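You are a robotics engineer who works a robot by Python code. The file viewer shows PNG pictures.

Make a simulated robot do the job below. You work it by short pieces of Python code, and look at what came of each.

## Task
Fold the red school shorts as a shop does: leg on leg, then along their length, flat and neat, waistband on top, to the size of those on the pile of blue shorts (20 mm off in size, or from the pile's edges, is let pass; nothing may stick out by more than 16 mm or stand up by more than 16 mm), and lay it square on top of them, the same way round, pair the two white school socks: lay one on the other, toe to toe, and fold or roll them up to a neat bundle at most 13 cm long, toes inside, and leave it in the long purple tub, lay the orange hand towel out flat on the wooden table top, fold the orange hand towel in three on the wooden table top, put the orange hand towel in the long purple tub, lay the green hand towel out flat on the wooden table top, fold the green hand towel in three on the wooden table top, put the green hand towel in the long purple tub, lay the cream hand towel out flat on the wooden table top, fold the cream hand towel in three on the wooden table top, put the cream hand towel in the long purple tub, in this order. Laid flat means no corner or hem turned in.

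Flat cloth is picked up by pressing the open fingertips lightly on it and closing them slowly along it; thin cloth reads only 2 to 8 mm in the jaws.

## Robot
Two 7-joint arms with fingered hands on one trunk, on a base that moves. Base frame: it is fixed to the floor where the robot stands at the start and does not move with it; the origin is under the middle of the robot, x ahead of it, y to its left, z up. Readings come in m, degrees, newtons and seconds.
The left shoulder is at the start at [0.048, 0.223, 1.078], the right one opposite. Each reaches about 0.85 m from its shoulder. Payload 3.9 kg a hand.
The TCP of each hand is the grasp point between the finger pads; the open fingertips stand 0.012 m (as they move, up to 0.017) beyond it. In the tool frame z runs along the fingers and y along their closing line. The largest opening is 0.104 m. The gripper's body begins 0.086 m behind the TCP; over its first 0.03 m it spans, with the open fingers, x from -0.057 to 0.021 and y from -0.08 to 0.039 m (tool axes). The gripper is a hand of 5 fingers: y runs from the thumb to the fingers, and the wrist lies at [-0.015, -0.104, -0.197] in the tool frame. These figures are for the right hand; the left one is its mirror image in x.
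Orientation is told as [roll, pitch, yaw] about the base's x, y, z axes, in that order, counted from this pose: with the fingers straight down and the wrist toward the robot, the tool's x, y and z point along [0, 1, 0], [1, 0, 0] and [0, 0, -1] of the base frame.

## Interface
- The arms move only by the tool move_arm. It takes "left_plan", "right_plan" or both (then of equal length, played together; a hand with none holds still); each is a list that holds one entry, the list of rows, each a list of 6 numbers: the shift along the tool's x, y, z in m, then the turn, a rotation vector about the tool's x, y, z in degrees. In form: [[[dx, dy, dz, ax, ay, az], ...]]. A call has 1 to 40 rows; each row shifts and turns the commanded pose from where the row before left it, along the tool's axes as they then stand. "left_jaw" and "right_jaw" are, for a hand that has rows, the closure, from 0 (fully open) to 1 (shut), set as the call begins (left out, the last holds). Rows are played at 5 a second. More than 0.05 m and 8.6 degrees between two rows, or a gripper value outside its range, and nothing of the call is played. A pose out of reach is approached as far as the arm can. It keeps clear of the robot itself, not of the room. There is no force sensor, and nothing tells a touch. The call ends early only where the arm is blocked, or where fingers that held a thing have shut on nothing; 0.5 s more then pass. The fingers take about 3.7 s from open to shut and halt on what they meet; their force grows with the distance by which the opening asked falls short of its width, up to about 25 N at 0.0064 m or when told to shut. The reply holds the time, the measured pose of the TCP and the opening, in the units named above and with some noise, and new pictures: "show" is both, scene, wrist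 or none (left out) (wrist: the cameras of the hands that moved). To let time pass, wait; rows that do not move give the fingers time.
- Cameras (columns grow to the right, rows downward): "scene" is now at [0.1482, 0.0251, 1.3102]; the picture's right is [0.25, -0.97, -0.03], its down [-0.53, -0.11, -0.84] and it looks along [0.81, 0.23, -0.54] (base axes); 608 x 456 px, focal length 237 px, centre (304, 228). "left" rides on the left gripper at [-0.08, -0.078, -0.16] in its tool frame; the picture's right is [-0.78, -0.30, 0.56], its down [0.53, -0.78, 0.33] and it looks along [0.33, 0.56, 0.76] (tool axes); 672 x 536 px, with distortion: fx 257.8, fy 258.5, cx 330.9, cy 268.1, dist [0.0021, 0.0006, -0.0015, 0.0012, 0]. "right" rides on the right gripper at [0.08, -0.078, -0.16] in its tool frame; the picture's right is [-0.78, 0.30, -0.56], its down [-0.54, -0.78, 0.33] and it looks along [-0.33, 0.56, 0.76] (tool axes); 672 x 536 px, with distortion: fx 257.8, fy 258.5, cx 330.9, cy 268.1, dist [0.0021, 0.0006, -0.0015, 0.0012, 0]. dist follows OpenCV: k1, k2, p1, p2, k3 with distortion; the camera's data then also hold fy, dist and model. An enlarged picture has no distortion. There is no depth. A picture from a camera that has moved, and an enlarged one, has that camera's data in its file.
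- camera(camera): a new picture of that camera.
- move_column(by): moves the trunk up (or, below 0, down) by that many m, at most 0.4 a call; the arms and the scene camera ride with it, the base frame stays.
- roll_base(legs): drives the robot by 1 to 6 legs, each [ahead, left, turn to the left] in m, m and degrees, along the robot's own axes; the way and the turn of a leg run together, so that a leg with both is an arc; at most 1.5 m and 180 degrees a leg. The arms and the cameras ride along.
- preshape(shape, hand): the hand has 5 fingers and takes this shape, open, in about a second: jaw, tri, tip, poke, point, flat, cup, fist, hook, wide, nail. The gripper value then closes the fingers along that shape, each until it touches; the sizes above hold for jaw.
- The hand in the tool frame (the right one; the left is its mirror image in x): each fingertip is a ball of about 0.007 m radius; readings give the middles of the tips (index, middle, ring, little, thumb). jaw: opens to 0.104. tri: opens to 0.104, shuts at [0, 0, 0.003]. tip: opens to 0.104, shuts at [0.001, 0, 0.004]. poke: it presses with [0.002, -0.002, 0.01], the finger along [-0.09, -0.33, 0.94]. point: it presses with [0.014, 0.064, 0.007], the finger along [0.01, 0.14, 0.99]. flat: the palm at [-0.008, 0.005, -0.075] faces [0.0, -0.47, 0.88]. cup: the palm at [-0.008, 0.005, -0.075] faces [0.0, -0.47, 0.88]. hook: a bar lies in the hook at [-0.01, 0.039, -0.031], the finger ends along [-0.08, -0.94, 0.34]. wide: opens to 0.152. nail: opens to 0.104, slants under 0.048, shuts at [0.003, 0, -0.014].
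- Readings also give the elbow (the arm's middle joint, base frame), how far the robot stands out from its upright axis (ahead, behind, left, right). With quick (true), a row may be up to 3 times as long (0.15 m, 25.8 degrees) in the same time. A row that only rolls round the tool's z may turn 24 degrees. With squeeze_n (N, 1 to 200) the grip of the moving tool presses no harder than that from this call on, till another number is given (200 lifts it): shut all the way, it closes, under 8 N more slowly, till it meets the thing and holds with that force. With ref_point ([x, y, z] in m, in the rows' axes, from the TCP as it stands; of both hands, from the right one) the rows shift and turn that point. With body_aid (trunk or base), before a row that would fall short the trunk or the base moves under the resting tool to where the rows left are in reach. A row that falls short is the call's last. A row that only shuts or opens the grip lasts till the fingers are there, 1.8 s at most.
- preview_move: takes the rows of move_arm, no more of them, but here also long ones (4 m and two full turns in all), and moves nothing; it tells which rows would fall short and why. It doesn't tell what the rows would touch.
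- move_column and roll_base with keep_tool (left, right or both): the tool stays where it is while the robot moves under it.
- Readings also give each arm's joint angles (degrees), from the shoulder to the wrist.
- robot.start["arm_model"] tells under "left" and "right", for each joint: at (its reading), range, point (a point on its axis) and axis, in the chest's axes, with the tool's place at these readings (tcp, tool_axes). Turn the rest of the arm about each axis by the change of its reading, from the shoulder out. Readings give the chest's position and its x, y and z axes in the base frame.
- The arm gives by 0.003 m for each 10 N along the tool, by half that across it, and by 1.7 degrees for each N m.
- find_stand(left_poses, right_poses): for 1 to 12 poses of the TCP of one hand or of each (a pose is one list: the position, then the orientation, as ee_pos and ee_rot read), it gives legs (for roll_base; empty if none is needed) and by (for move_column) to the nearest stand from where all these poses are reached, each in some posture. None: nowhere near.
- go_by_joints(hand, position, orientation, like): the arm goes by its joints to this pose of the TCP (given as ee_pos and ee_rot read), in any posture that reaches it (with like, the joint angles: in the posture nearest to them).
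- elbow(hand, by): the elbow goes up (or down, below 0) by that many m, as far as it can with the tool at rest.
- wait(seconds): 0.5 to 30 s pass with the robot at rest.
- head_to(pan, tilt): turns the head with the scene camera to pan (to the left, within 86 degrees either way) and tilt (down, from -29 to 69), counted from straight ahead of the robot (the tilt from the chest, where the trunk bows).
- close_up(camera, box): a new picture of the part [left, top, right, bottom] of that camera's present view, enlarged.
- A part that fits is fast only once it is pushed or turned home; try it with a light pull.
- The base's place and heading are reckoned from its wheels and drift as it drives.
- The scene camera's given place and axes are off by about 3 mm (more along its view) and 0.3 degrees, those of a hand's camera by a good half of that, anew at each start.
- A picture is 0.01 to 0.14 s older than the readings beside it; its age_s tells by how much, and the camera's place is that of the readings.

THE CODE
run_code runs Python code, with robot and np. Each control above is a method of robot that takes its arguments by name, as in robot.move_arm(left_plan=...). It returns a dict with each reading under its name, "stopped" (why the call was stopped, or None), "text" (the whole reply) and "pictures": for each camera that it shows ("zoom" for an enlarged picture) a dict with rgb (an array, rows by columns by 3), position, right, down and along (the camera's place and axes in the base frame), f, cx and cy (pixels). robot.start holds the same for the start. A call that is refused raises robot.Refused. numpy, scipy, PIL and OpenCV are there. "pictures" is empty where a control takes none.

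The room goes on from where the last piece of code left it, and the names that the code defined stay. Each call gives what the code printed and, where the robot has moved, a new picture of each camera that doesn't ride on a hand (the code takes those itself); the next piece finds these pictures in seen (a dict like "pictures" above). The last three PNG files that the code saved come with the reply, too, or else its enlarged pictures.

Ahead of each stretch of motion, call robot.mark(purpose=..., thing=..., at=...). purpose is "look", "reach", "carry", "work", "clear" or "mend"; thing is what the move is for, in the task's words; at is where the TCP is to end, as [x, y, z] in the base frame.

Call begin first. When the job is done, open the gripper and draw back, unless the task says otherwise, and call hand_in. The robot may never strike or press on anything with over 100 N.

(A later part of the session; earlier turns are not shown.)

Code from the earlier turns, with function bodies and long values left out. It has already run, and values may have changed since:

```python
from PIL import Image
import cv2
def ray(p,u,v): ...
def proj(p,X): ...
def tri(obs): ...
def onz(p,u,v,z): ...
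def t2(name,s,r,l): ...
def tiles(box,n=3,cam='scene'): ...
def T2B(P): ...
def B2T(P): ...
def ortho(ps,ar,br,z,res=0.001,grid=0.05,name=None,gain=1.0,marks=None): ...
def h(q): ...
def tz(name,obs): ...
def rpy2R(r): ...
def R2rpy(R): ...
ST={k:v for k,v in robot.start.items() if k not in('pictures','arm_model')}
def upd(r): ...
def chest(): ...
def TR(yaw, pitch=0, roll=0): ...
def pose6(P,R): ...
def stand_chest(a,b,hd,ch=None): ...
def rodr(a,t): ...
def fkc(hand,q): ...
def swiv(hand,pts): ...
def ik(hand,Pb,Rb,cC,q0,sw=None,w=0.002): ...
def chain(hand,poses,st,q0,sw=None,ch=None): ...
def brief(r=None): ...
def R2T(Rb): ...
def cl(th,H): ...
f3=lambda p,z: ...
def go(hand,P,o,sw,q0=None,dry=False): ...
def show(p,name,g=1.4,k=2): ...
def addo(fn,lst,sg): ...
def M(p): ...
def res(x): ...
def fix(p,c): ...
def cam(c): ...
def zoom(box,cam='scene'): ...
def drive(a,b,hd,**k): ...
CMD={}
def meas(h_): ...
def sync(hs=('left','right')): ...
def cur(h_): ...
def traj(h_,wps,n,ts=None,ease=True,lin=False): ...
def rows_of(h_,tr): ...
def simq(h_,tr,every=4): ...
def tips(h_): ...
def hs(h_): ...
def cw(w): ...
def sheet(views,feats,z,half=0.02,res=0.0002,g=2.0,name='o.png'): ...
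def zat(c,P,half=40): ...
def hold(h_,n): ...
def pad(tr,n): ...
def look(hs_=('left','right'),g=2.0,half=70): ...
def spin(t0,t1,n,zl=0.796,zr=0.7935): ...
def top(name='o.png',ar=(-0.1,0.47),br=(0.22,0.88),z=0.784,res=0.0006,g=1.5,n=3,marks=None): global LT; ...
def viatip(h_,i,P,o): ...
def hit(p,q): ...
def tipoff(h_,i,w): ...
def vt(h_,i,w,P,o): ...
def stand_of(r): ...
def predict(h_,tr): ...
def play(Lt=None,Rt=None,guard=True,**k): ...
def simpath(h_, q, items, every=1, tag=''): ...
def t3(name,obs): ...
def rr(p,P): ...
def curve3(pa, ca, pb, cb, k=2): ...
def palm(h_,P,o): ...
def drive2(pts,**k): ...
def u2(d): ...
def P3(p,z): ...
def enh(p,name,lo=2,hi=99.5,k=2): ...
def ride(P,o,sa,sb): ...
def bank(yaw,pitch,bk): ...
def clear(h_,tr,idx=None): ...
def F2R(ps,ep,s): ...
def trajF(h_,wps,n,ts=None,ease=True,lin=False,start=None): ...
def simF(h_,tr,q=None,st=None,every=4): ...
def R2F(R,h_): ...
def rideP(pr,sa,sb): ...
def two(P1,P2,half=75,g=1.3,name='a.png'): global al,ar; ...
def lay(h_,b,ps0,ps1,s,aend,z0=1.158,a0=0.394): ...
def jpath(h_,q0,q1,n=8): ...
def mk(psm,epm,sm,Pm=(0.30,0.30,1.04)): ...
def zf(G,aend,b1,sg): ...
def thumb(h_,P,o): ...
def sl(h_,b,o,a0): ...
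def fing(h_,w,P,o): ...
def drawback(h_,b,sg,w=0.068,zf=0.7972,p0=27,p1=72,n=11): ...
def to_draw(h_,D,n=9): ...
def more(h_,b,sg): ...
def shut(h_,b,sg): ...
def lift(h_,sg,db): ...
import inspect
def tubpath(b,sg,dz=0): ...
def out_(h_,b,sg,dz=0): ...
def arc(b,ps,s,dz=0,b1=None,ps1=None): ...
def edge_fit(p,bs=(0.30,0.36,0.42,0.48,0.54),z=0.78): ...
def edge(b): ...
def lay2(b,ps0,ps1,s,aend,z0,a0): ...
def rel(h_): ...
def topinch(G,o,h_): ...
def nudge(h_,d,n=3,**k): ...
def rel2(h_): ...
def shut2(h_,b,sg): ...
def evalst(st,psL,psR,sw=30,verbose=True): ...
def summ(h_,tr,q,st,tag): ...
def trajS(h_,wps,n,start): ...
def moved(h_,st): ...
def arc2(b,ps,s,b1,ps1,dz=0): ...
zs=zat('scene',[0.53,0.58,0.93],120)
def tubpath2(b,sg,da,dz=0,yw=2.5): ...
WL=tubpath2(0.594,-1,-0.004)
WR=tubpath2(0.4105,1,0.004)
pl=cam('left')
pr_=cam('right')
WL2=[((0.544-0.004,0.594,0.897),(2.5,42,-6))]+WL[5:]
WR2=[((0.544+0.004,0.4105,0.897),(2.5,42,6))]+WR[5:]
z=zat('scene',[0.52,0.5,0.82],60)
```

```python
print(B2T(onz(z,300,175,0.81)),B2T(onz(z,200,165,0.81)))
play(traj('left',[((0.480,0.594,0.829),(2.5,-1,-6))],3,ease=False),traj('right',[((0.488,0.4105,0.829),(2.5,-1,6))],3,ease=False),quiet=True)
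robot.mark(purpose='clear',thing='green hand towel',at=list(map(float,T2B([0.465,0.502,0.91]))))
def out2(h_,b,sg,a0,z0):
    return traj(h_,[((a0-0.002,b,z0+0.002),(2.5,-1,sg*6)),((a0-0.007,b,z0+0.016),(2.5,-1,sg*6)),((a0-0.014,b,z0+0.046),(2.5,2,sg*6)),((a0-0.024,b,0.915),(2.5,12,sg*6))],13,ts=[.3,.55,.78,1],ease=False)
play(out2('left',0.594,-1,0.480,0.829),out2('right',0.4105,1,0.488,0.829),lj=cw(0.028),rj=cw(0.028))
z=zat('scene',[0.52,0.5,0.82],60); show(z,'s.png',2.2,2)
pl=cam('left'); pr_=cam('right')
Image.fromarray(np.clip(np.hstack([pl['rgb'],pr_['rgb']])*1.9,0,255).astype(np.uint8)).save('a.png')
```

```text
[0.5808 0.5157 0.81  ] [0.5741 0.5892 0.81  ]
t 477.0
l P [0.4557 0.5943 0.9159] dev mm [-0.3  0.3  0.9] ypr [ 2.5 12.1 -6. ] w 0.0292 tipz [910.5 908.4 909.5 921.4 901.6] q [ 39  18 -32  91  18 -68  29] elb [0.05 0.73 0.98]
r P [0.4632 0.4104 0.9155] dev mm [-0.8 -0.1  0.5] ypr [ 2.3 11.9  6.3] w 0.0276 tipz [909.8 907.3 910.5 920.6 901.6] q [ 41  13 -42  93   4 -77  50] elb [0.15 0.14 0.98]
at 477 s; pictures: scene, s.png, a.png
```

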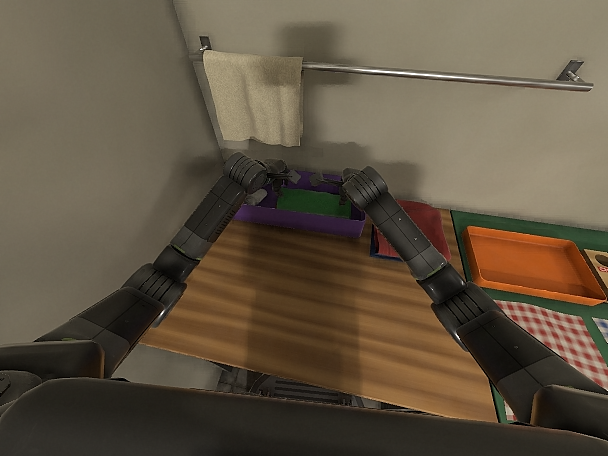

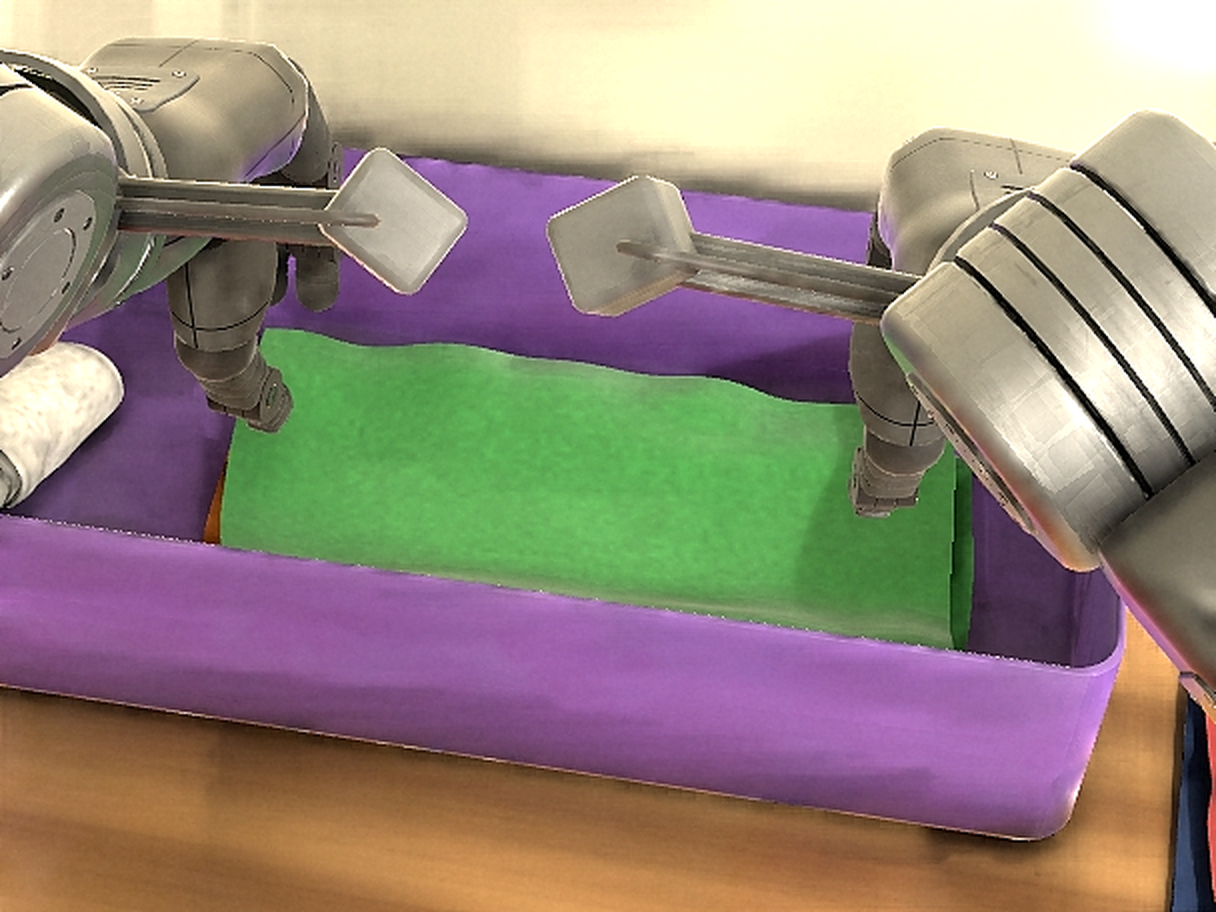

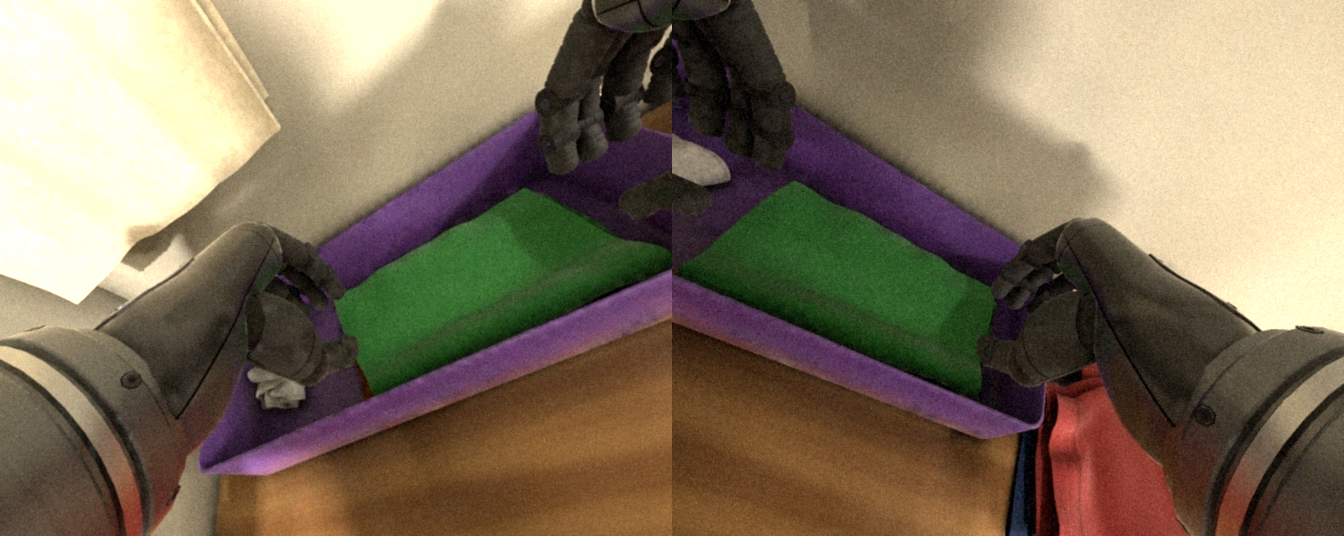

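```python
zs=zat('scene',[0.53,0.67,1.04],55); show(zs,'s.png',1.2,2)
gl=zat('left',[0.52,0.76,1.02],110); show(gl,'l.png',1.2,1.5)
gr=zat('left',[0.53,0.56,1.025],110); show(gr,'r.png',1.2,1.5)
```

```text
at 477 s; pictures: s.png, l.png, r.png
```

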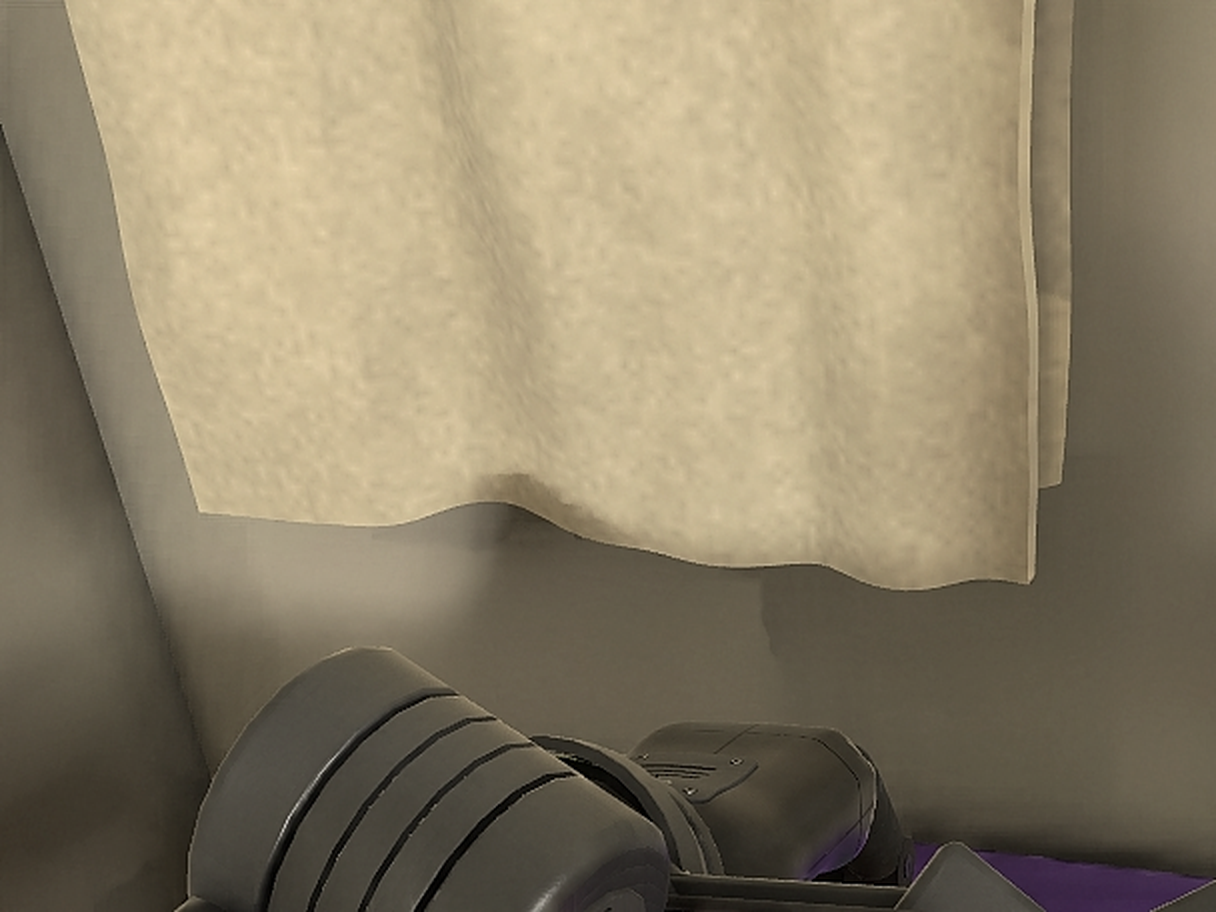

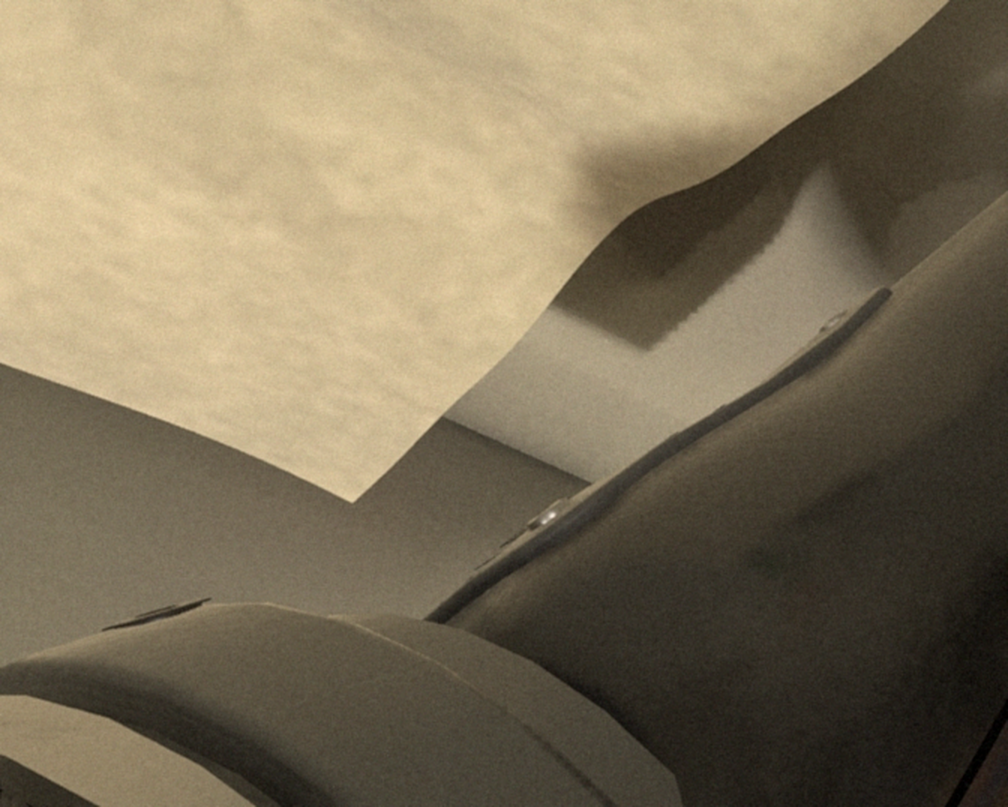

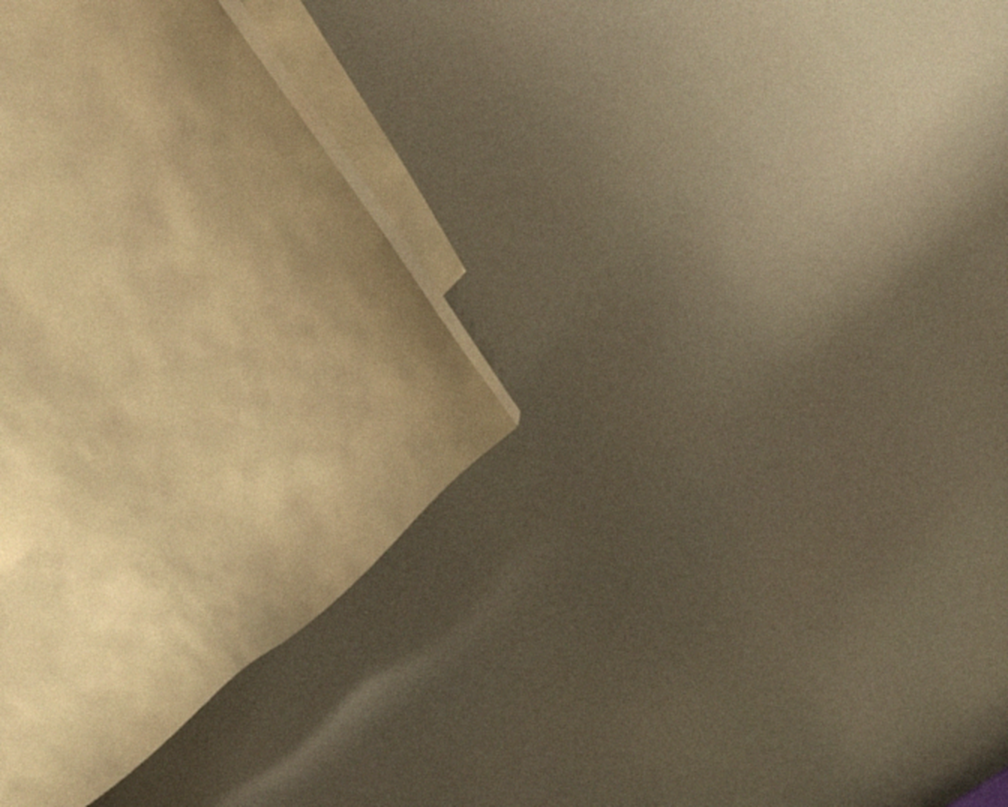

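```python
k=4/3
cL=tz('cream L',[(zs,(199,512)),(gl,(353*k,502*k))])
cR=tz('cream R',[(zs,(1029,584)),(gr,(518*k,427*k))])
cRb=tz('cream Rb',[(zs,(1061,484)),(gr,(466*k,271*k))])
for uv,z_ in [((280,520),1.017),((350,525),1.017),((420,518),1.018),((500,502),1.019),((850,578),1.022),((910,590),1.022),((960,582),1.022)]: print(uv,B2T(onz(zs,uv[0]/2,uv[1]/2,z_)))
# wall corner line (vertical): intersect the two viewing planes
def ray(p,u,v):
    X=onz(p,u,v,0.5); c=B2T(p['position']); d=B2T(X)-c; return c,d/np.linalg.norm(d)
c1,d1=ray(zs,50,210); c2,d2=ray(gl,590/1.5,483/1.5)
t=np.linalg.solve(np.array([d1[:2],-d2[:2]]).T,(c2-c1)[:2]); print('wall corner',c1+t[0]*d1)
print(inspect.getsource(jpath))
PL=(0.468,0.762,1.010); FL=(20,13,180)
q0=np.array(ST['left_joint angles'],float)
q1,e,er,pts,_=ik('left',T2B(PL),F2R(*FL),chest(),np.array([29,21,-41,86,-74,-29,-77.]),14); print(np.round(q1),pts[3])
jpath('left',q0,q1,8)
```

```text
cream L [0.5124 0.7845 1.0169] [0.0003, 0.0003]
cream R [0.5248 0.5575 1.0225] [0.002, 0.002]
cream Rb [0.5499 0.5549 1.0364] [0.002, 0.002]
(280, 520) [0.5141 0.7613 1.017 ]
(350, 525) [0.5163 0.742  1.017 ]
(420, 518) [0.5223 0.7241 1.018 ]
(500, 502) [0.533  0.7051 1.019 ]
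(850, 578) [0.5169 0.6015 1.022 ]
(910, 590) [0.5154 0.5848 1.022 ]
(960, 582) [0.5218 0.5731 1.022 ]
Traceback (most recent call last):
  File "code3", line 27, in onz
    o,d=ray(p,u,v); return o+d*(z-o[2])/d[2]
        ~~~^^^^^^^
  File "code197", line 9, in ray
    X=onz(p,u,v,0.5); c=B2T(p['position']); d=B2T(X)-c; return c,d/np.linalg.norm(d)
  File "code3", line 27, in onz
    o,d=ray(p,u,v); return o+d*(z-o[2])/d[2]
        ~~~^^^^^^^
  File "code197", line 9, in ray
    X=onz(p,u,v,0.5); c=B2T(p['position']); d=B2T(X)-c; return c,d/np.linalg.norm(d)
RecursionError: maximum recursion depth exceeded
at 477 s; pictures: none, as the robot has not moved
```

```python
def ray(p,u,v):
    fx=p['f']; fy=p.get('fy',fx)
    if 'dist' in p and p['dist'] is not None:
        K=np.array([[fx,0,p['cx']],[0,fy,p['cy']],[0,0,1.]])
        x,y=cv2.undistortPoints(np.array([[[u,v]]],float),K,np.array(p['dist'],float))[0,0]
    else: x,y=(u-p['cx'])/fx,(v-p['cy'])/fy
    d=np.array(p['along'])+x*np.array(p['right'])+y*np.array(p['down'])
    return np.array(p['position'],float),d/np.linalg.norm(d)
def rayT(p,u,v):
    o_,d_=ray(p,u,v); return B2T(o_),B2T(o_+d_)-B2T(o_)
c1,d1=rayT(zs,50,210); c2,d2=rayT(gl,590/1.5,483/1.5)
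t_=np.linalg.solve(np.array([d1[:2],-d2[:2]]).T,(c2-c1)[:2]); print('wall corner',c1+t_[0]*d1)
PL=(0.468,0.762,1.010); FL=(20,13,180)
q0=np.array(ST['left_joint angles'],float)
q1,e,er,pts,_=ik('left',T2B(PL),F2R(*FL),chest(),np.array([29,21,-41,86,-74,-29,-77.]),14); print(np.round(q1),pts[3])
jpath('left',q0,q1,8)
# guard against other overwritten helpers
for nm in ['h','k','z','o','top','tri','zoom','fix','tiles','ortho','swiv','fkc','rows_of']: print(nm,type(globals().get(nm)))
```

```text
wall corner [0.5943 0.8634 0.9861]
[ 20.   9. -11.  79. -99. -21. -72.] [-0.024   0.6761  0.915 ]
l 0.12 tcp [0.48 0.65 0.92] cam [0.35 0.54 1.02] wr [0.31 0.63 1.07] elb [0.04 0.73 0.97]
l 0.25 tcp [0.49 0.7  0.93] cam [0.35 0.57 0.98] wr [0.31 0.64 1.05] elb [0.03 0.72 0.96]
l 0.38 tcp [0.49 0.75 0.95] cam [0.35 0.61 0.94] wr [0.31 0.64 1.03] elb [0.03 0.71 0.95]
l 0.50 tcp [0.49 0.78 0.97] cam [0.35 0.65 0.91] wr [0.31 0.65 1.01] elb [0.02 0.7  0.94]
l 0.62 tcp [0.48 0.8  0.99] cam [0.33 0.7  0.9 ] wr [0.3  0.66 0.99] elb [0.01 0.7  0.93]
l 0.75 tcp [0.47 0.8  1.01] cam [0.32 0.74 0.9 ] wr [0.3  0.66 0.97] elb [-0.    0.69  0.93]
l 0.88 tcp [0.47 0.78 1.02] cam [0.3  0.77 0.92] wr [0.29 0.67 0.95] elb [-0.01  0.68  0.92]
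l 1.00 tcp [0.47 0.76 1.01] cam [0.29 0.78 0.94] wr [0.28 0.68 0.93] elb [-0.02  0.68  0.91]
h <class 'function'>
k <class 'float'>
z <class 'dict'>
o <class 'numpy.ndarray'>
top <class 'function'>
tri <class 'function'>
zoom <class 'function'>
fix <class 'function'>
tiles <class 'function'>
ortho <class 'function'>
swiv <class 'function'>
fkc <class 'function'>
rows_of <class 'function'>
at 477 s; pictures: none, as the robot has not moved
```

```python
PL=(0.455,0.722,1.003); FL=(18,13,180)
q1,e,er,pts,_=ik('left',T2B(PL),F2R(*FL),chest(),np.array([29,21,-41,86,-74,-29,-77.]),12); print(np.round(q1),pts[3])
jpath('left',q0,q1,8)
T=trajF('left',[((0.47,0.762,1.010),(20,13,180)),((0.51,0.762,1.012),None),((0.516,0.762,1.034),None)],9,start=(T2B(PL),F2R(*FL)))
simF('left',T,q=q1,every=3)
Rw=[((0.455,0.43,0.945),(9,-33,-15)),((0.45,0.49,0.972),(11,-19,-85)),((0.455,0.55,0.995),(13,-2,-155)),((0.473,0.579,1.015),(14,13,-180)),((0.52,0.579,1.017),None),((0.526,0.579,1.039),None)]
simF('right',trajF('right',Rw,36),every=4)
```

```text
[  17.    7.  -13.   82. -100.  -23.  -74.] [-0.0394  0.6607  0.9067]
l 0.12 tcp [0.47 0.64 0.92] cam [0.35 0.54 1.02] wr [0.31 0.63 1.07] elb [0.04 0.72 0.97]
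l 0.25 tcp [0.48 0.69 0.92] cam [0.35 0.56 0.98] wr [0.31 0.63 1.05] elb [0.03 0.72 0.96]
l 0.38 tcp [0.49 0.73 0.94] cam [0.34 0.6  0.94] wr [0.3  0.63 1.03] elb [0.02 0.71 0.95]
l 0.50 tcp [0.48 0.76 0.96] cam [0.34 0.64 0.91] wr [0.3  0.63 1.01] elb [0.01 0.7  0.94]
l 0.62 tcp [0.47 0.77 0.98] cam [0.32 0.68 0.89] wr [0.29 0.64 0.99] elb [-0.    0.69  0.93]
l 0.75 tcp [0.46 0.77 1.  ] cam [0.31 0.72 0.9 ] wr [0.28 0.64 0.96] elb [-0.01  0.68  0.92]
l 0.88 tcp [0.46 0.75 1.01] cam [0.29 0.74 0.91] wr [0.27 0.64 0.94] elb [-0.03  0.67  0.91]
l 1.00 tcp [0.45 0.72 1.  ] cam [0.28 0.75 0.93] wr [0.26 0.64 0.92] elb [-0.04  0.66  0.91]
l 2 [0.464 0.757 1.009] [ 20.  13. 180.] q [ 19   9 -11  80 -99 -22 -73] e 0.000 0.0 elb [-0.03  0.68  0.91] wr [0.27 0.67 0.92] cam [0.28 0.78 0.94] sw 14
l 5 [0.505 0.762 1.011] [ 20.  13. 180.] q [  27    9  -15   69 -102  -24  -66] e 0.000 0.0 elb [0.01 0.68 0.93] wr [0.32 0.68 0.93] cam [0.32 0.78 0.94] sw 17
l 8 [0.516 0.762 1.034] [ 20.  13. 180.] q [ 29   7 -12  69 -99 -21 -73] e 0.000 0.0 elb [0.02 0.67 0.94] wr [0.33 0.68 0.95] cam [0.34 0.78 0.96] sw 13
r 3 [0.457 0.422 0.936] [  9. -36.  -6.] q [ 44  14 -48  95   1 -77  43] e 0.000 0.0 elb [0.16 0.14 0.99] wr [0.3  0.39 1.09] cam [0.32 0.48 1.06] sw 41
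r 7 [0.454 0.44  0.952] [  9. -30. -27.] q [ 49  14 -58  96  -2 -77  32] e 0.000 0.0 elb [0.18 0.15 1.01] wr [0.28 0.42 1.1 ] cam [0.29 0.5  1.03] sw 48
r 11 [0.451 0.463 0.962] [ 10. -25. -53.] q [ 55  12 -69  94  -5 -77  16] e 0.000 0.0 elb [0.19 0.16 1.03] wr [0.26 0.45 1.09] cam [0.26 0.51 1.  ] sw 57
r 15 [0.45  0.489 0.972] [ 11. -19. -84.] q [ 62   9 -82  90  -9 -77  -1] e 0.000 0.0 elb [0.21 0.18 1.06] wr [0.25 0.48 1.06] cam [0.26 0.49 0.96] sw 68
r 19 [0.451 0.515 0.981] [  12.  -13. -115.] q [ 67   4 -95  84 -12 -78 -19] e 0.000 0.0 elb [0.22 0.21 1.08] wr [0.23 0.51 1.03] cam [0.27 0.47 0.93] sw 80
r 23 [0.454 0.54  0.991] [  13.   -5. -145.] q [  71   -1 -107   77  -15  -78  -36] e 0.000 0.0 elb [0.22 0.24 1.1 ] wr [0.23 0.52 0.99] cam [0.29 0.46 0.93] sw 92
r 27 [0.462 0.57  1.007] [  14.    8. -173.] q [  72   -9 -119   62  -22  -79  -48] e 0.000 0.0 elb [0.21 0.28 1.1 ] wr [0.25 0.54 0.94] cam [0.32 0.46 0.94] sw 105
r 31 [0.499 0.579 1.016] [  14.   13. -180.] q [  71  -14 -123   45  -25  -72  -48] e 0.000 0.0 elb [0.2  0.31 1.1 ] wr [0.3  0.54 0.93] cam [0.36 0.46 0.94] sw 110
r 35 [0.526 0.579 1.039] [  14.   13. -180.] q [  73  -15 -122   41  -24  -67  -48] e 0.000 0.0 elb [0.2  0.31 1.11] wr [0.32 0.54 0.96] cam [0.39 0.46 0.97] sw 111
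at 477 s; pictures: none, as the robot has not moved
```

```python
robot.mark(purpose='reach',thing='cream hand towel',at=list(map(float,T2B([0.52,0.67,1.037]))))
r=upd(robot.go_by_joints(hand='left',position=[float(x) for x in T2B(PL)],orientation=[float(x) for x in R2rpy(F2R(*FL))],like=[float(x) for x in q1]))
print(r['stopped'] if r else None); sync(('left',)); hs('left')
if B2T(ST['left_elbow'])[1]<0.72 and np.linalg.norm(B2T(meas('left')[0])-PL)<0.01:
    Rt=trajF('right',Rw[:4],28)
    Lt=hold('left',14)+trajF('left',[((0.468,0.762,1.010),(20,13,180))],14)
    play(Lt,Rt,lj=cw(0.045),rj=cw(0.045))
    two([0.514,0.762,1.017],[0.52,0.579,1.022],75,1.0)
```

```text
Traceback (most recent call last):
  File "code201", line 3, in <module>
    r=upd(robot.go_by_joints(hand='left',position=[float(x) for x in T2B(PL)],orientation=[float(x) for x in R2rpy(F2R(*FL))],like=[float(x) for x in q1]))
          ~~~~~~~~~~~~~~~~~~^^^^^^^^^^^^^^^^^^^^^^^^^^^^^^^^^^^^^^^^^^^^^^^^^^^^^^^^^^^^^^^^^^^^^^^^^^^^^^^^^^^^^^^^^^^^^^^^^^^^^^^^^^^^^^^^^^^^^^^^^^^^^^
Refused: it found no way there; nothing moved
at 477 s; pictures: scene
```

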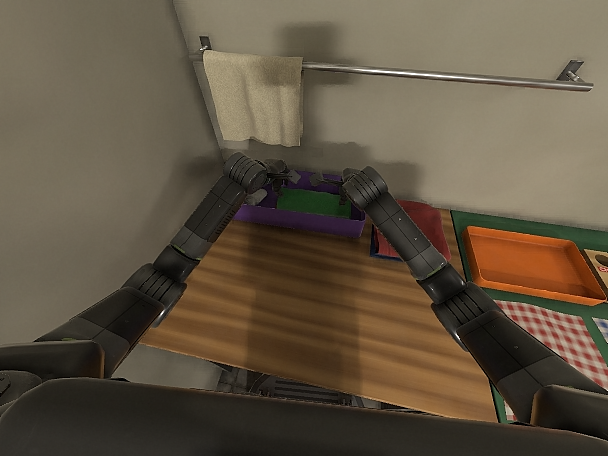

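```python
print(R2F(CMD['left'][1],'left'))
Lw=[((0.458,0.61,0.945),(0,-33,15)),((0.458,0.645,0.972),(8,-19,85)),((0.458,0.68,0.992),(15,-2,155)),((0.46,0.70,1.003),(18,13,180))]
Lt=trajF('left',Lw,28)
for sw in (15,5,-5):
    q,e,er,pts,s_=ik('left',*CMD['left'],chest(),np.array(ST['left_joint angles'],float),sw); print('sw',sw,np.round(q),np.round(pts[3],3))
    simF('left',Lt,q=q,every=4)
```

```text
[ -3.8195 -40.6759  -7.7479]
sw 15 [ 33.   6. -17.  91.  11. -71.  15.] [0.044 0.671 0.95 ]
l 3 [0.458 0.606 0.94 ] [ -1. -35.   9.] q [ 34  11 -22  95   9 -68   7] e 0.000 0.0 elb [0.04 0.69 0.95] wr [0.3  0.62 1.1 ] cam [0.32 0.52 1.06] sw 21
l 7 [0.458 0.621 0.956] [  3. -28.  36.] q [ 35  17 -31  99   4 -64  -5] e 0.000 0.0 elb [0.04 0.73 0.96] wr [0.28 0.6  1.09] cam [0.3  0.53 1.02] sw 31
l 11 [0.458 0.638 0.967] [  6. -22.  70.] q [ 38  24 -43 101  -5 -62 -21] e 0.000 0.0 elb [0.04 0.76 0.98] wr [0.27 0.59 1.07] cam [0.28 0.56 0.97] sw 43
l 15 [0.458 0.655 0.978] [ 10. -15. 106.] q [ 41  29 -55 100 -18 -61 -37] e 0.000 0.0 elb [0.04 0.78 1.  ] wr [0.26 0.58 1.04] cam [0.27 0.61 0.94] sw 54
l 19 [0.458 0.671 0.987] [ 13.  -7. 140.] q [ 44  32 -66  97 -31 -61 -53] e 0.000 0.0 elb [0.04 0.8  1.01] wr [0.25 0.59 1.  ] cam [0.27 0.67 0.93] sw 64
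l 23 [0.458 0.687 0.996] [ 16.   3. 165.] q [ 46  34 -74  90 -45 -63 -62] e 0.000 0.0 elb [0.04 0.81 1.02] wr [0.25 0.6  0.96] cam [0.27 0.7  0.93] sw 71
l 27 [0.46  0.7   1.003] [ 18.  13. 180.] q [ 47  32 -78  81 -58 -67 -64] e 0.000 0.0 elb [0.05 0.8  1.02] wr [0.27 0.62 0.92] cam [0.28 0.73 0.93] sw 76
sw 5 [ 32.  -0.  -9.  91.   6. -72.   7.] [0.043 0.635 0.944]
l 3 [0.458 0.606 0.94 ] [ -1. -35.   9.] q [ 32   4 -15  95   5 -69  -1] e 0.000 0.0 elb [0.04 0.66 0.94] wr [0.3  0.62 1.1 ] cam [0.32 0.52 1.06] sw 12
l 7 [0.458 0.621 0.956] [  3. -28.  36.] q [ 32  11 -23  99   2 -65 -13] e 0.000 0.0 elb [0.03 0.69 0.95] wr [0.28 0.6  1.09] cam [0.3  0.53 1.02] sw 22
l 11 [0.458 0.638 0.967] [  6. -22.  70.] q [ 34  19 -35 101  -6 -61 -28] e 0.000 0.0 elb [0.03 0.73 0.96] wr [0.27 0.59 1.07] cam [0.28 0.56 0.97] sw 35
l 15 [0.458 0.655 0.978] [ 10. -15. 106.] q [ 36  25 -48 100 -19 -59 -44] e 0.000 0.0 elb [0.02 0.77 0.98] wr [0.26 0.58 1.04] cam [0.27 0.61 0.94] sw 47
l 19 [0.458 0.671 0.987] [ 13.  -7. 140.] q [ 39  30 -59  97 -32 -59 -58] e 0.000 0.0 elb [0.02 0.79 0.99] wr [0.25 0.59 1.  ] cam [0.27 0.67 0.93] sw 57
l 23 [0.458 0.687 0.996] [ 16.   3. 165.] q [ 41  32 -66  90 -48 -60 -66] e 0.000 0.0 elb [0.03 0.8  1.  ] wr [0.25 0.6  0.96] cam [0.27 0.7  0.93] sw 64
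l 27 [0.46  0.7   1.003] [ 18.  13. 180.] q [ 42  31 -70  81 -62 -63 -67] e 0.000 0.0 elb [0.03 0.79 1.  ] wr [0.27 0.62 0.92] cam [0.28 0.73 0.93] sw 69
sw -5 [ 31.  -7.  -2.  91.   2. -72.  -1.] [0.044 0.599 0.944]
l 3 [0.458 0.606 0.94 ] [ -1. -35.   9.] q [ 30  -3  -8  95   2 -69  -9] e 0.000 0.0 elb [0.04 0.62 0.94] wr [0.3  0.62 1.1 ] cam [0.32 0.52 1.06] sw 2
l 7 [0.458 0.621 0.956] [  3. -28.  36.] q [ 30   5 -17  99  -1 -65 -22] e 0.000 0.0 elb [0.03 0.66 0.94] wr [0.28 0.6  1.09] cam [0.3  0.53 1.02] sw 12
l 11 [0.458 0.638 0.967] [  6. -22.  70.] q [ 30  13 -29 101  -8 -60 -36] e 0.000 0.0 elb [0.02 0.7  0.94] wr [0.27 0.59 1.07] cam [0.28 0.56 0.97] sw 26
l 15 [0.458 0.655 0.978] [ 10. -15. 106.] q [ 32  21 -41 100 -20 -57 -51] e 0.000 0.0 elb [0.01 0.74 0.96] wr [0.26 0.58 1.04] cam [0.27 0.61 0.94] sw 39
l 19 [0.458 0.671 0.987] [ 13.  -7. 140.] q [ 34  27 -51  97 -34 -55 -64] e 0.000 0.0 elb [0.01 0.77 0.97] wr [0.25 0.59 1.  ] cam [0.27 0.67 0.93] sw 49
l 23 [0.458 0.687 0.996] [ 16.   3. 165.] q [ 36  30 -57  90 -50 -56 -71] e 0.000 0.0 elb [0.01 0.78 0.98] wr [0.25 0.6  0.96] cam [0.27 0.7  0.93] sw 57
l 27 [0.46  0.7   1.003] [ 18.  13. 180.] q [ 37  29 -62  81 -66 -58 -69] e 0.000 0.0 elb [0.02 0.78 0.98] wr [0.27 0.62 0.92] cam [0.28 0.73 0.93] sw 62
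at 477 s; pictures: none, as the robot has not moved
```

```python
done=False
for PL,FL,sw in [((0.44,0.70,1.03),(16,8,180),14),((0.41,0.68,1.04),(14,4,180),14),((0.39,0.66,1.05),(12,0,180),16)]:
    q1,e,er,pts,_=ik('left',T2B(PL),F2R(*FL),chest(),np.array([29,21,-41,86,-74,-29,-77.]),sw); print(PL,np.round(q1),pts[3])
    jpath('left',q0,q1,4)
    try:
        r=upd(robot.go_by_joints(hand='left',position=[float(x) for x in T2B(PL)],orientation=[float(x) for x in R2rpy(F2R(*FL))],like=[float(x) for x in q1])); done=True; break
    except robot.Refused as ex: print('refused',ex)
if done: print(r['text'][:300]); sync(('left',)); hs('left')
```

```text
(0.44, 0.7, 1.03) [  14.    8.  -16.   95.  -64.  -25. -109.] [-0.0547  0.6688  0.9034]
l 0.25 tcp [0.47 0.66 0.92] cam [0.32 0.55 0.98] wr [0.3  0.62 1.05] elb [0.03 0.72 0.95]
l 0.50 tcp [0.48 0.71 0.96] cam [0.31 0.62 0.92] wr [0.28 0.62 1.02] elb [0.   0.7  0.93]
l 0.75 tcp [0.46 0.73 1.  ] cam [0.28 0.7  0.92] wr [0.26 0.62 0.99] elb [-0.02  0.69  0.92]
l 1.00 tcp [0.44 0.7  1.03] cam [0.26 0.73 0.97] wr [0.24 0.63 0.96] elb [-0.05  0.67  0.9 ]
refused it found no way there; nothing moved
(0.41, 0.68, 1.04) [  10.   10.  -17.  106.  -47.  -31. -126.] [-0.0802  0.6707  0.8978]
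l 0.25 tcp [0.46 0.64 0.92] cam [0.3  0.54 0.98] wr [0.29 0.62 1.06] elb [0.02 0.72 0.95]
l 0.50 tcp [0.46 0.68 0.95] cam [0.28 0.61 0.93] wr [0.26 0.61 1.03] elb [-0.01  0.7   0.93]
l 0.75 tcp [0.44 0.7  1.  ] cam [0.26 0.68 0.93] wr [0.23 0.61 1.01] elb [-0.04  0.69  0.91]
l 1.00 tcp [0.41 0.68 1.04] cam [0.22 0.72 0.99] wr [0.2  0.61 0.99] elb [-0.08  0.67  0.9 ]
refused it found no way there; nothing moved
(0.39, 0.66, 1.05) [   8.   12.  -20.  114.  -37.  -39. -135.] [-0.0901  0.6804  0.898 ]
l 0.25 tcp [0.45 0.63 0.92] cam [0.29 0.54 0.98] wr [0.28 0.61 1.06] elb [0.02 0.72 0.95]
l 0.50 tcp [0.44 0.66 0.95] cam [0.26 0.6  0.94] wr [0.25 0.6  1.04] elb [-0.01  0.71  0.93]
l 0.75 tcp [0.42 0.67 1.  ] cam [0.24 0.67 0.95] wr [0.21 0.6  1.03] elb [-0.05  0.69  0.91]
l 1.00 tcp [0.39 0.66 1.05] cam [0.2  0.7  1.02] wr [0.18 0.6  1.01] elb [-0.09  0.68  0.9 ]
refused it found no way there; nothing moved
at 477 s; pictures: scene
```

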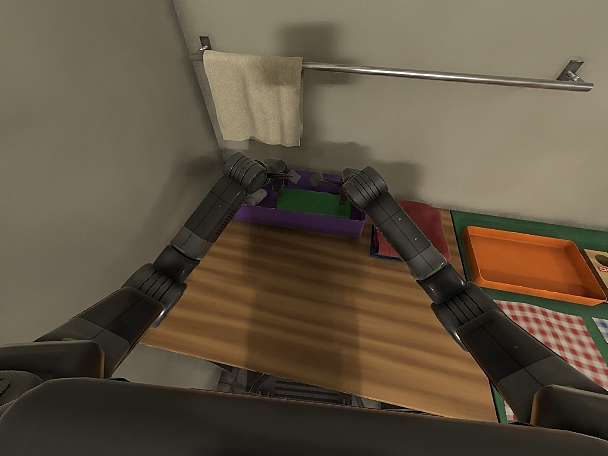

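```python
qnow=np.array(ST['left_joint angles'],float)
for eps in (-50,-62):
    Lw=[((0.43,0.59,0.945),(-4,(eps-41)/2,12)),((0.40,0.585,0.96),(-4,eps,70)),((0.40,0.60,0.97),(-2,eps,150)),((0.43,0.65,0.99),(6,-30,180)),((0.455,0.72,1.003),(16,0,180)),((0.468,0.762,1.01),(20,13,180))]
    Lt=trajF('left',Lw,40)
    for sw in (None,8):
        q=qnow if sw is None else ik('left',*CMD['left'],chest(),qnow,sw)[0]
        print('eps',eps,'sw',sw); simF('left',Lt,q=q,every=5)
```

```text
eps -50 sw None
l 4 [0.431 0.59  0.944] [ -4. -45.  10.] q [ 45  21 -37  96  23 -77  17] e 0.000 0.0 elb [0.07 0.75 1.  ] wr [0.3  0.61 1.13] cam [0.32 0.51 1.08] sw 40
l 9 [0.411 0.587 0.954] [ -4. -48.  38.] q [ 50  24 -46  99  28 -82  -2] e 0.000 0.0 elb [0.08 0.77 1.03] wr [0.29 0.59 1.14] cam [0.27 0.51 1.07] sw 48
l 14 [0.4   0.585 0.961] [ -4. -50.  73.] q [ 56  27 -57 103  32 -82 -28] e 0.000 0.0 elb [0.09 0.78 1.05] wr [0.28 0.56 1.15] cam [0.23 0.54 1.05] sw 58
l 19 [0.4   0.589 0.965] [ -3. -50. 114.] q [ 62  32 -68 107  35 -78 -58] e 0.000 0.0 elb [0.09 0.81 1.08] wr [0.26 0.56 1.13] cam [0.22 0.6  1.04] sw 68
l 24 [0.4   0.601 0.97 ] [ -2. -50. 151.] q [ 68  38 -78 111  36 -74 -87] e 0.000 0.0 elb [0.08 0.83 1.11] wr [0.24 0.58 1.12] cam [0.24 0.66 1.06] sw 77
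l 29 [0.43 0.65 0.99] [  6. -30. 180.] q [ 66  45 -86 111   9 -65 -98] e 0.000 0.0 elb [0.05 0.86 1.11] wr [0.22 0.61 1.07] cam [0.25 0.71 1.05] sw 84
l 34 [0.452 0.71  1.001] [ 15.  -4. 180.] q [ 56  42 -85  97 -32 -64 -75] e 0.000 0.0 elb [0.04 0.85 1.07] wr [0.24 0.64 0.98] cam [0.26 0.74 0.98] sw 84
l 39 [0.468 0.762 1.01 ] [ 20.  13. 180.] q [ 54  38 -86  79 -53 -67 -57] e 0.000 0.0 elb [0.05 0.83 1.05] wr [0.28 0.68 0.93] cam [0.29 0.78 0.94] sw 87
eps -50 sw 8
l 4 [0.431 0.59  0.944] [ -4. -45.  10.] q [ 36   6 -18  96  11 -83  -1] e 0.000 0.0 elb [0.06 0.67 0.96] wr [0.3  0.61 1.13] cam [0.32 0.51 1.08] sw 15
l 9 [0.411 0.587 0.954] [ -4. -48.  38.] q [ 40  11 -27  99  16 -88 -19] e 0.000 0.0 elb [0.07 0.7  0.97] wr [0.29 0.59 1.14] cam [0.27 0.51 1.07] sw 25
l 14 [0.4   0.585 0.961] [ -4. -50.  73.] q [ 44  17 -39 103  22 -89 -42] e 0.000 0.0 elb [0.07 0.73 0.99] wr [0.28 0.56 1.15] cam [0.23 0.54 1.05] sw 37
l 19 [0.4   0.589 0.965] [ -3. -50. 114.] q [ 48  25 -50 107  27 -86 -70] e 0.000 0.0 elb [0.07 0.77 1.02] wr [0.26 0.56 1.13] cam [0.22 0.6  1.04] sw 50
l 24 [0.4   0.601 0.97 ] [ -2. -50. 151.] q [ 53  34 -60 111  31 -81 -99] e 0.000 0.0 elb [0.06 0.81 1.05] wr [0.24 0.58 1.12] cam [0.24 0.66 1.06] sw 62
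l 29 [0.43 0.65 0.99] [  6. -30. 180.] q [  52   42  -68  111    7  -66 -110] e 0.000 0.0 elb [0.03 0.85 1.06] wr [0.22 0.61 1.07] cam [0.25 0.71 1.05] sw 71
l 34 [0.452 0.71  1.001] [ 15.  -4. 180.] q [ 42  39 -66  97 -36 -57 -86] e 0.000 0.0 elb [0.01 0.83 1.02] wr [0.24 0.64 0.98] cam [0.26 0.74 0.98] sw 69
l 39 [0.468 0.762 1.01 ] [ 20.  13. 180.] q [ 42  35 -66  79 -62 -57 -63] e 0.000 0.0 elb [0.02 0.81 1.01] wr [0.28 0.68 0.93] cam [0.29 0.78 0.94] sw 71
eps -62 sw None
l 4 [0.433 0.59  0.943] [ -4. -51.   9.] q [ 47  19 -37  91  26 -82  16] e 0.000 0.0 elb [0.08 0.74 1.01] wr [0.32 0.61 1.14] cam [0.33 0.51 1.09] sw 39
l 9 [0.411 0.587 0.954] [ -4. -58.  37.] q [ 55  20 -45  91  34 -89  -6] e 0.000 0.0 elb [0.1  0.75 1.04] wr [0.33 0.58 1.16] cam [0.3  0.51 1.09] sw 46
l 14 [0.4   0.585 0.961] [ -4. -62.  74.] q [ 60  22 -54  93  41 -90 -34] e 0.000 0.0 elb [0.11 0.76 1.06] wr [0.32 0.56 1.17] cam [0.25 0.54 1.08] sw 55
l 19 [0.4   0.59  0.965] [ -3. -62. 117.] q [ 64  28 -64  99  46 -87 -68] e 0.000 0.0 elb [0.11 0.79 1.09] wr [0.29 0.56 1.16] cam [0.24 0.61 1.08] sw 64
l 24 [0.401 0.603 0.971] [ -2. -61. 155.] q [  67   35  -71  104   49  -83 -100] e 0.000 0.0 elb [0.09 0.82 1.11] wr [0.27 0.58 1.15] cam [0.26 0.66 1.09] sw 72
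l 29 [0.428 0.647 0.989] [  5. -32. 180.] q [  61   44  -78  111   11  -66 -104] e 0.000 0.0 elb [0.04 0.85 1.09] wr [0.22 0.61 1.08] cam [0.26 0.71 1.05] sw 79
l 34 [0.451 0.708 1.001] [ 15.  -4. 180.] q [ 50  42 -77  97 -33 -62 -80] e 0.000 0.0 elb [0.03 0.84 1.05] wr [0.24 0.64 0.98] cam [0.26 0.74 0.98] sw 78
l 39 [0.468 0.762 1.01 ] [ 20.  13. 180.] q [ 49  37 -78  79 -57 -63 -60] e 0.000 0.0 elb [0.04 0.82 1.04] wr [0.28 0.68 0.93] cam [0.29 0.78 0.94] sw 81
eps -62 sw 8
l 4 [0.433 0.59  0.943] [ -4. -51.   9.] q [ 40   4 -18  91  12 -88  -1] e 0.000 0.0 elb [0.07 0.66 0.97] wr [0.32 0.61 1.14] cam [0.33 0.51 1.09] sw 15
l 9 [0.411 0.587 0.954] [ -4. -58.  37.] q [ 45   8 -26  91  19 -96 -20] e 0.000 0.0 elb [0.09 0.68 1.  ] wr [0.33 0.58 1.16] cam [0.3  0.51 1.09] sw 24
l 14 [0.4   0.585 0.961] [ -4. -62.  74.] q [ 49  13 -37  93  27 -99 -47] e 0.000 0.0 elb [0.1  0.71 1.01] wr [0.32 0.56 1.17] cam [0.25 0.54 1.08] sw 35
l 19 [0.4   0.59  0.965] [ -3. -62. 117.] q [ 52  20 -47  99  35 -96 -79] e 0.000 0.0 elb [0.09 0.75 1.03] wr [0.29 0.56 1.16] cam [0.24 0.61 1.08] sw 47
l 24 [0.401 0.603 0.971] [ -2. -61. 155.] q [  55   29  -54  104   40  -92 -109] e 0.000 0.0 elb [0.08 0.79 1.05] wr [0.27 0.58 1.15] cam [0.26 0.66 1.09] sw 57
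l 29 [0.428 0.647 0.989] [  5. -32. 180.] q [  48   40  -62  111    9  -68 -116] e 0.000 0.0 elb [0.03 0.84 1.04] wr [0.22 0.61 1.08] cam [0.26 0.71 1.05] sw 66
l 34 [0.451 0.708 1.001] [ 15.  -4. 180.] q [ 37  38 -59  97 -36 -55 -91] e 0.000 0.0 elb [-0.    0.82  1.  ] wr [0.24 0.64 0.98] cam [0.26 0.74 0.98] sw 64
l 39 [0.468 0.762 1.01 ] [ 20.  13. 180.] q [ 38  34 -59  79 -66 -54 -66] e 0.000 0.0 elb [0.01 0.8  1.  ] wr [0.28 0.68 0.93] cam [0.29 0.78 0.94] sw 65
at 477 s; pictures: none, as the robot has not moved
```

```python
W1=[((0.458,0.60,0.945),(-3,-33,15)),((0.462,0.615,0.972),(0,-19,90))]
W2=[((0.462,0.65,0.992),(8,-2,155)),((0.462,0.70,1.004),(15,13,180))]
W3=[((0.468,0.762,1.010),(20,13,180))]
T1=trajF('left',W1,14); T2=trajF('left',W2,14,start=T1[-1]); T3=trajF('left',W3,6,start=T2[-1])
q=ik('left',*CMD['left'],chest(),qnow,8)[0]; q=simF('left',T1,q=q,every=7)
q,e,er,pts,_=ik('left',*T1[-1],chest(),q,-3); print(np.round(q),pts[3]); q=simF('left',T2,q=q,every=4); q=simF('left',T3,q=q,every=3)
```

```text
l 6 [0.46  0.606 0.959] [ -2. -27.  40.] q [ 33  14 -28 100   6 -62 -16] e 0.000 0.0 elb [0.03 0.71 0.95] wr [0.28 0.6  1.09] cam [0.29 0.53 1.02] sw 27
l 13 [0.462 0.615 0.972] [  0. -19.  90.] q [ 37  25 -46 101  -6 -55 -40] e 0.000 0.0 elb [0.03 0.76 0.98] wr [0.26 0.58 1.06] cam [0.27 0.58 0.95] sw 45
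[ 21.  -7. -10. 101.  -6. -51. -88.] [-0.0088  0.5896  0.9156]
l 3 [0.462 0.62  0.978] [  2. -16. 113.] q [ 19   0 -17 101 -11 -46 -97] e 0.000 0.0 elb [-0.02  0.63  0.91] wr [0.25 0.58 1.04] cam [0.27 0.61 0.94] sw 7
l 7 [0.462 0.642 0.989] [  6.  -5. 146.] q [  17    7  -22   97  -31  -33 -105] e 0.000 0.0 elb [-0.04  0.66  0.91] wr [0.25 0.59 0.99] cam [0.28 0.67 0.93] sw 14
l 11 [0.462 0.682 1.   ] [ 13.   8. 173.] q [ 16   4 -14  87 -77 -19 -91] e 0.000 0.0 elb [-0.04  0.65  0.9 ] wr [0.26 0.62 0.94] cam [0.28 0.72 0.93] sw 9
l 13 [0.462 0.7   1.004] [ 15.  13. 180.] q [ 19  10 -20  82 -95 -26 -75] e 0.000 0.0 elb [-0.03  0.68  0.91] wr [0.27 0.63 0.92] cam [0.28 0.74 0.93] sw 18
l 2 [0.465 0.731 1.007] [ 18.  13. 180.] q [ 20  11 -18  80 -94 -26 -74] e 0.000 0.0 elb [-0.03  0.69  0.92] wr [0.27 0.65 0.92] cam [0.29 0.76 0.93] sw 20
l 5 [0.468 0.762 1.01 ] [ 20.  13. 180.] q [ 21  12 -16  79 -93 -26 -74] e 0.000 0.0 elb [-0.02  0.7   0.92] wr [0.28 0.68 0.93] cam [0.29 0.78 0.94] sw 21
at 477 s; pictures: none, as the robot has not moved
```

```python
robot.mark(purpose='reach',thing='cream hand towel',at=list(map(float,T2B([0.52,0.67,1.037]))))
r=upd(robot.elbow(hand='left',by=-0.037)); hs('left')
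Rw1=[((0.455,0.42,0.945),(9,-33,-15)),((0.45,0.44,0.972),(10,-19,-90))]
Rw2=[((0.455,0.51,0.995),(12,-2,-155)),((0.473,0.579,1.015),(14,13,-180))]
play(trajF('left',W1,14),trajF('right',Rw1,14),lj=cw(0.045),rj=cw(0.045))
r=upd(robot.elbow(hand='left',by=-0.06)); hs('left')
Lt=trajF('left',[((0.462,0.68,0.992),(10,-2,155)),((0.468,0.762,1.010),(20,13,180))],18); Rt=trajF('right',Rw2,18)
simF('left',Lt,every=3); simF('right',Rt,every=6)
```

```text
l P [0.455  0.5935 0.9158] dev mm [-1.  -0.5  0.8] ypr [ 2.5 12.  -6. ] w 0.0292 tipz [910.3 908.2 909.3 921.2 901.6] q [ 32   2 -12  91   8 -72   9] elb [0.04 0.65 0.95]
t 481.7
l P [0.4613 0.6155 0.973 ] dev mm [-0.7  0.5  1. ] ypr [-54.7 -11.4  74.7] w 0.0446 tipz [ 953.1  969.5  985.3 1003.4  970.8] q [ 42  28 -53 102  -5 -56 -33] elb [0.04 0.78 1.  ]
r P [0.4488 0.4393 0.9728] dev mm [-1.2 -0.7  0.8] ypr [ 64.6 -11.2 -74.6] w 0.0439 tipz [ 953.2  969.3  986.3 1002.9  971. ] q [ 61  17 -83  98  -8 -78  -6] elb [0.21 0.14 1.06]
l P [0.4614 0.6154 0.9728] dev mm [-0.6  0.4  0.8] ypr [-54.8 -11.4  74.5] w 0.0446 tipz [ 952.9  969.2  985.1 1003.2  970.6] q [ 29  15 -32 102  -6 -54 -56] elb [0.01 0.71 0.94]
l 2 [0.462 0.617 0.974] [  1. -18. 101.] q [ 30  18 -36 101  -9 -52 -61] e 0.000 0.0 elb [0.01 0.73 0.95] wr [0.25 0.58 1.05] cam [0.27 0.6  0.95] sw 33
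l 5 [0.462 0.629 0.978] [  3. -14. 119.] q [ 30  22 -41 101 -16 -50 -67] e 0.000 0.0 elb [0.01 0.75 0.95] wr [0.25 0.58 1.03] cam [0.27 0.63 0.94] sw 39
l 8 [0.462 0.653 0.985] [  6.  -8. 138.] q [ 30  26 -45  98 -29 -47 -72] e 0.000 0.0 elb [-0.    0.76  0.96] wr [0.25 0.6  1.  ] cam [0.27 0.67 0.93] sw 45
l 11 [0.462 0.684 0.993] [ 11.  -1. 157.] q [ 30  28 -47  94 -44 -45 -74] e 0.000 0.0 elb [-0.01  0.78  0.96] wr [0.25 0.62 0.97] cam [0.28 0.71 0.93] sw 49
l 14 [0.465 0.727 1.003] [ 16.   7. 171.] q [ 31  30 -48  86 -60 -46 -72] e 0.000 0.0 elb [-0.01  0.79  0.97] wr [0.26 0.65 0.94] cam [0.28 0.75 0.94] sw 53
l 17 [0.468 0.762 1.01 ] [ 20.  13. 180.] q [ 33  31 -49  78 -70 -49 -68] e 0.000 0.0 elb [0.   0.79 0.98] wr [0.28 0.68 0.93] cam [0.29 0.78 0.94] sw 56
r 5 [0.451 0.457 0.978] [  10.  -14. -118.] q [ 67  13 -94  94 -11 -79 -23] e 0.000 0.0 elb [0.22 0.16 1.08] wr [0.23 0.46 1.03] cam [0.26 0.41 0.94] sw 80
r 11 [0.455 0.512 0.996] [  12.   -1. -156.] q [  72    3 -110   80  -19  -81  -43] e 0.000 0.0 elb [0.23 0.22 1.1 ] wr [0.23 0.49 0.98] cam [0.3  0.42 0.94] sw 95
r 17 [0.473 0.579 1.015] [  14.   13. -180.] q [  70  -12 -120   53  -27  -77  -52] e 0.000 0.0 elb [0.2  0.3  1.09] wr [0.27 0.54 0.93] cam [0.33 0.46 0.94] sw 105
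at 483 s; pictures: scene
```

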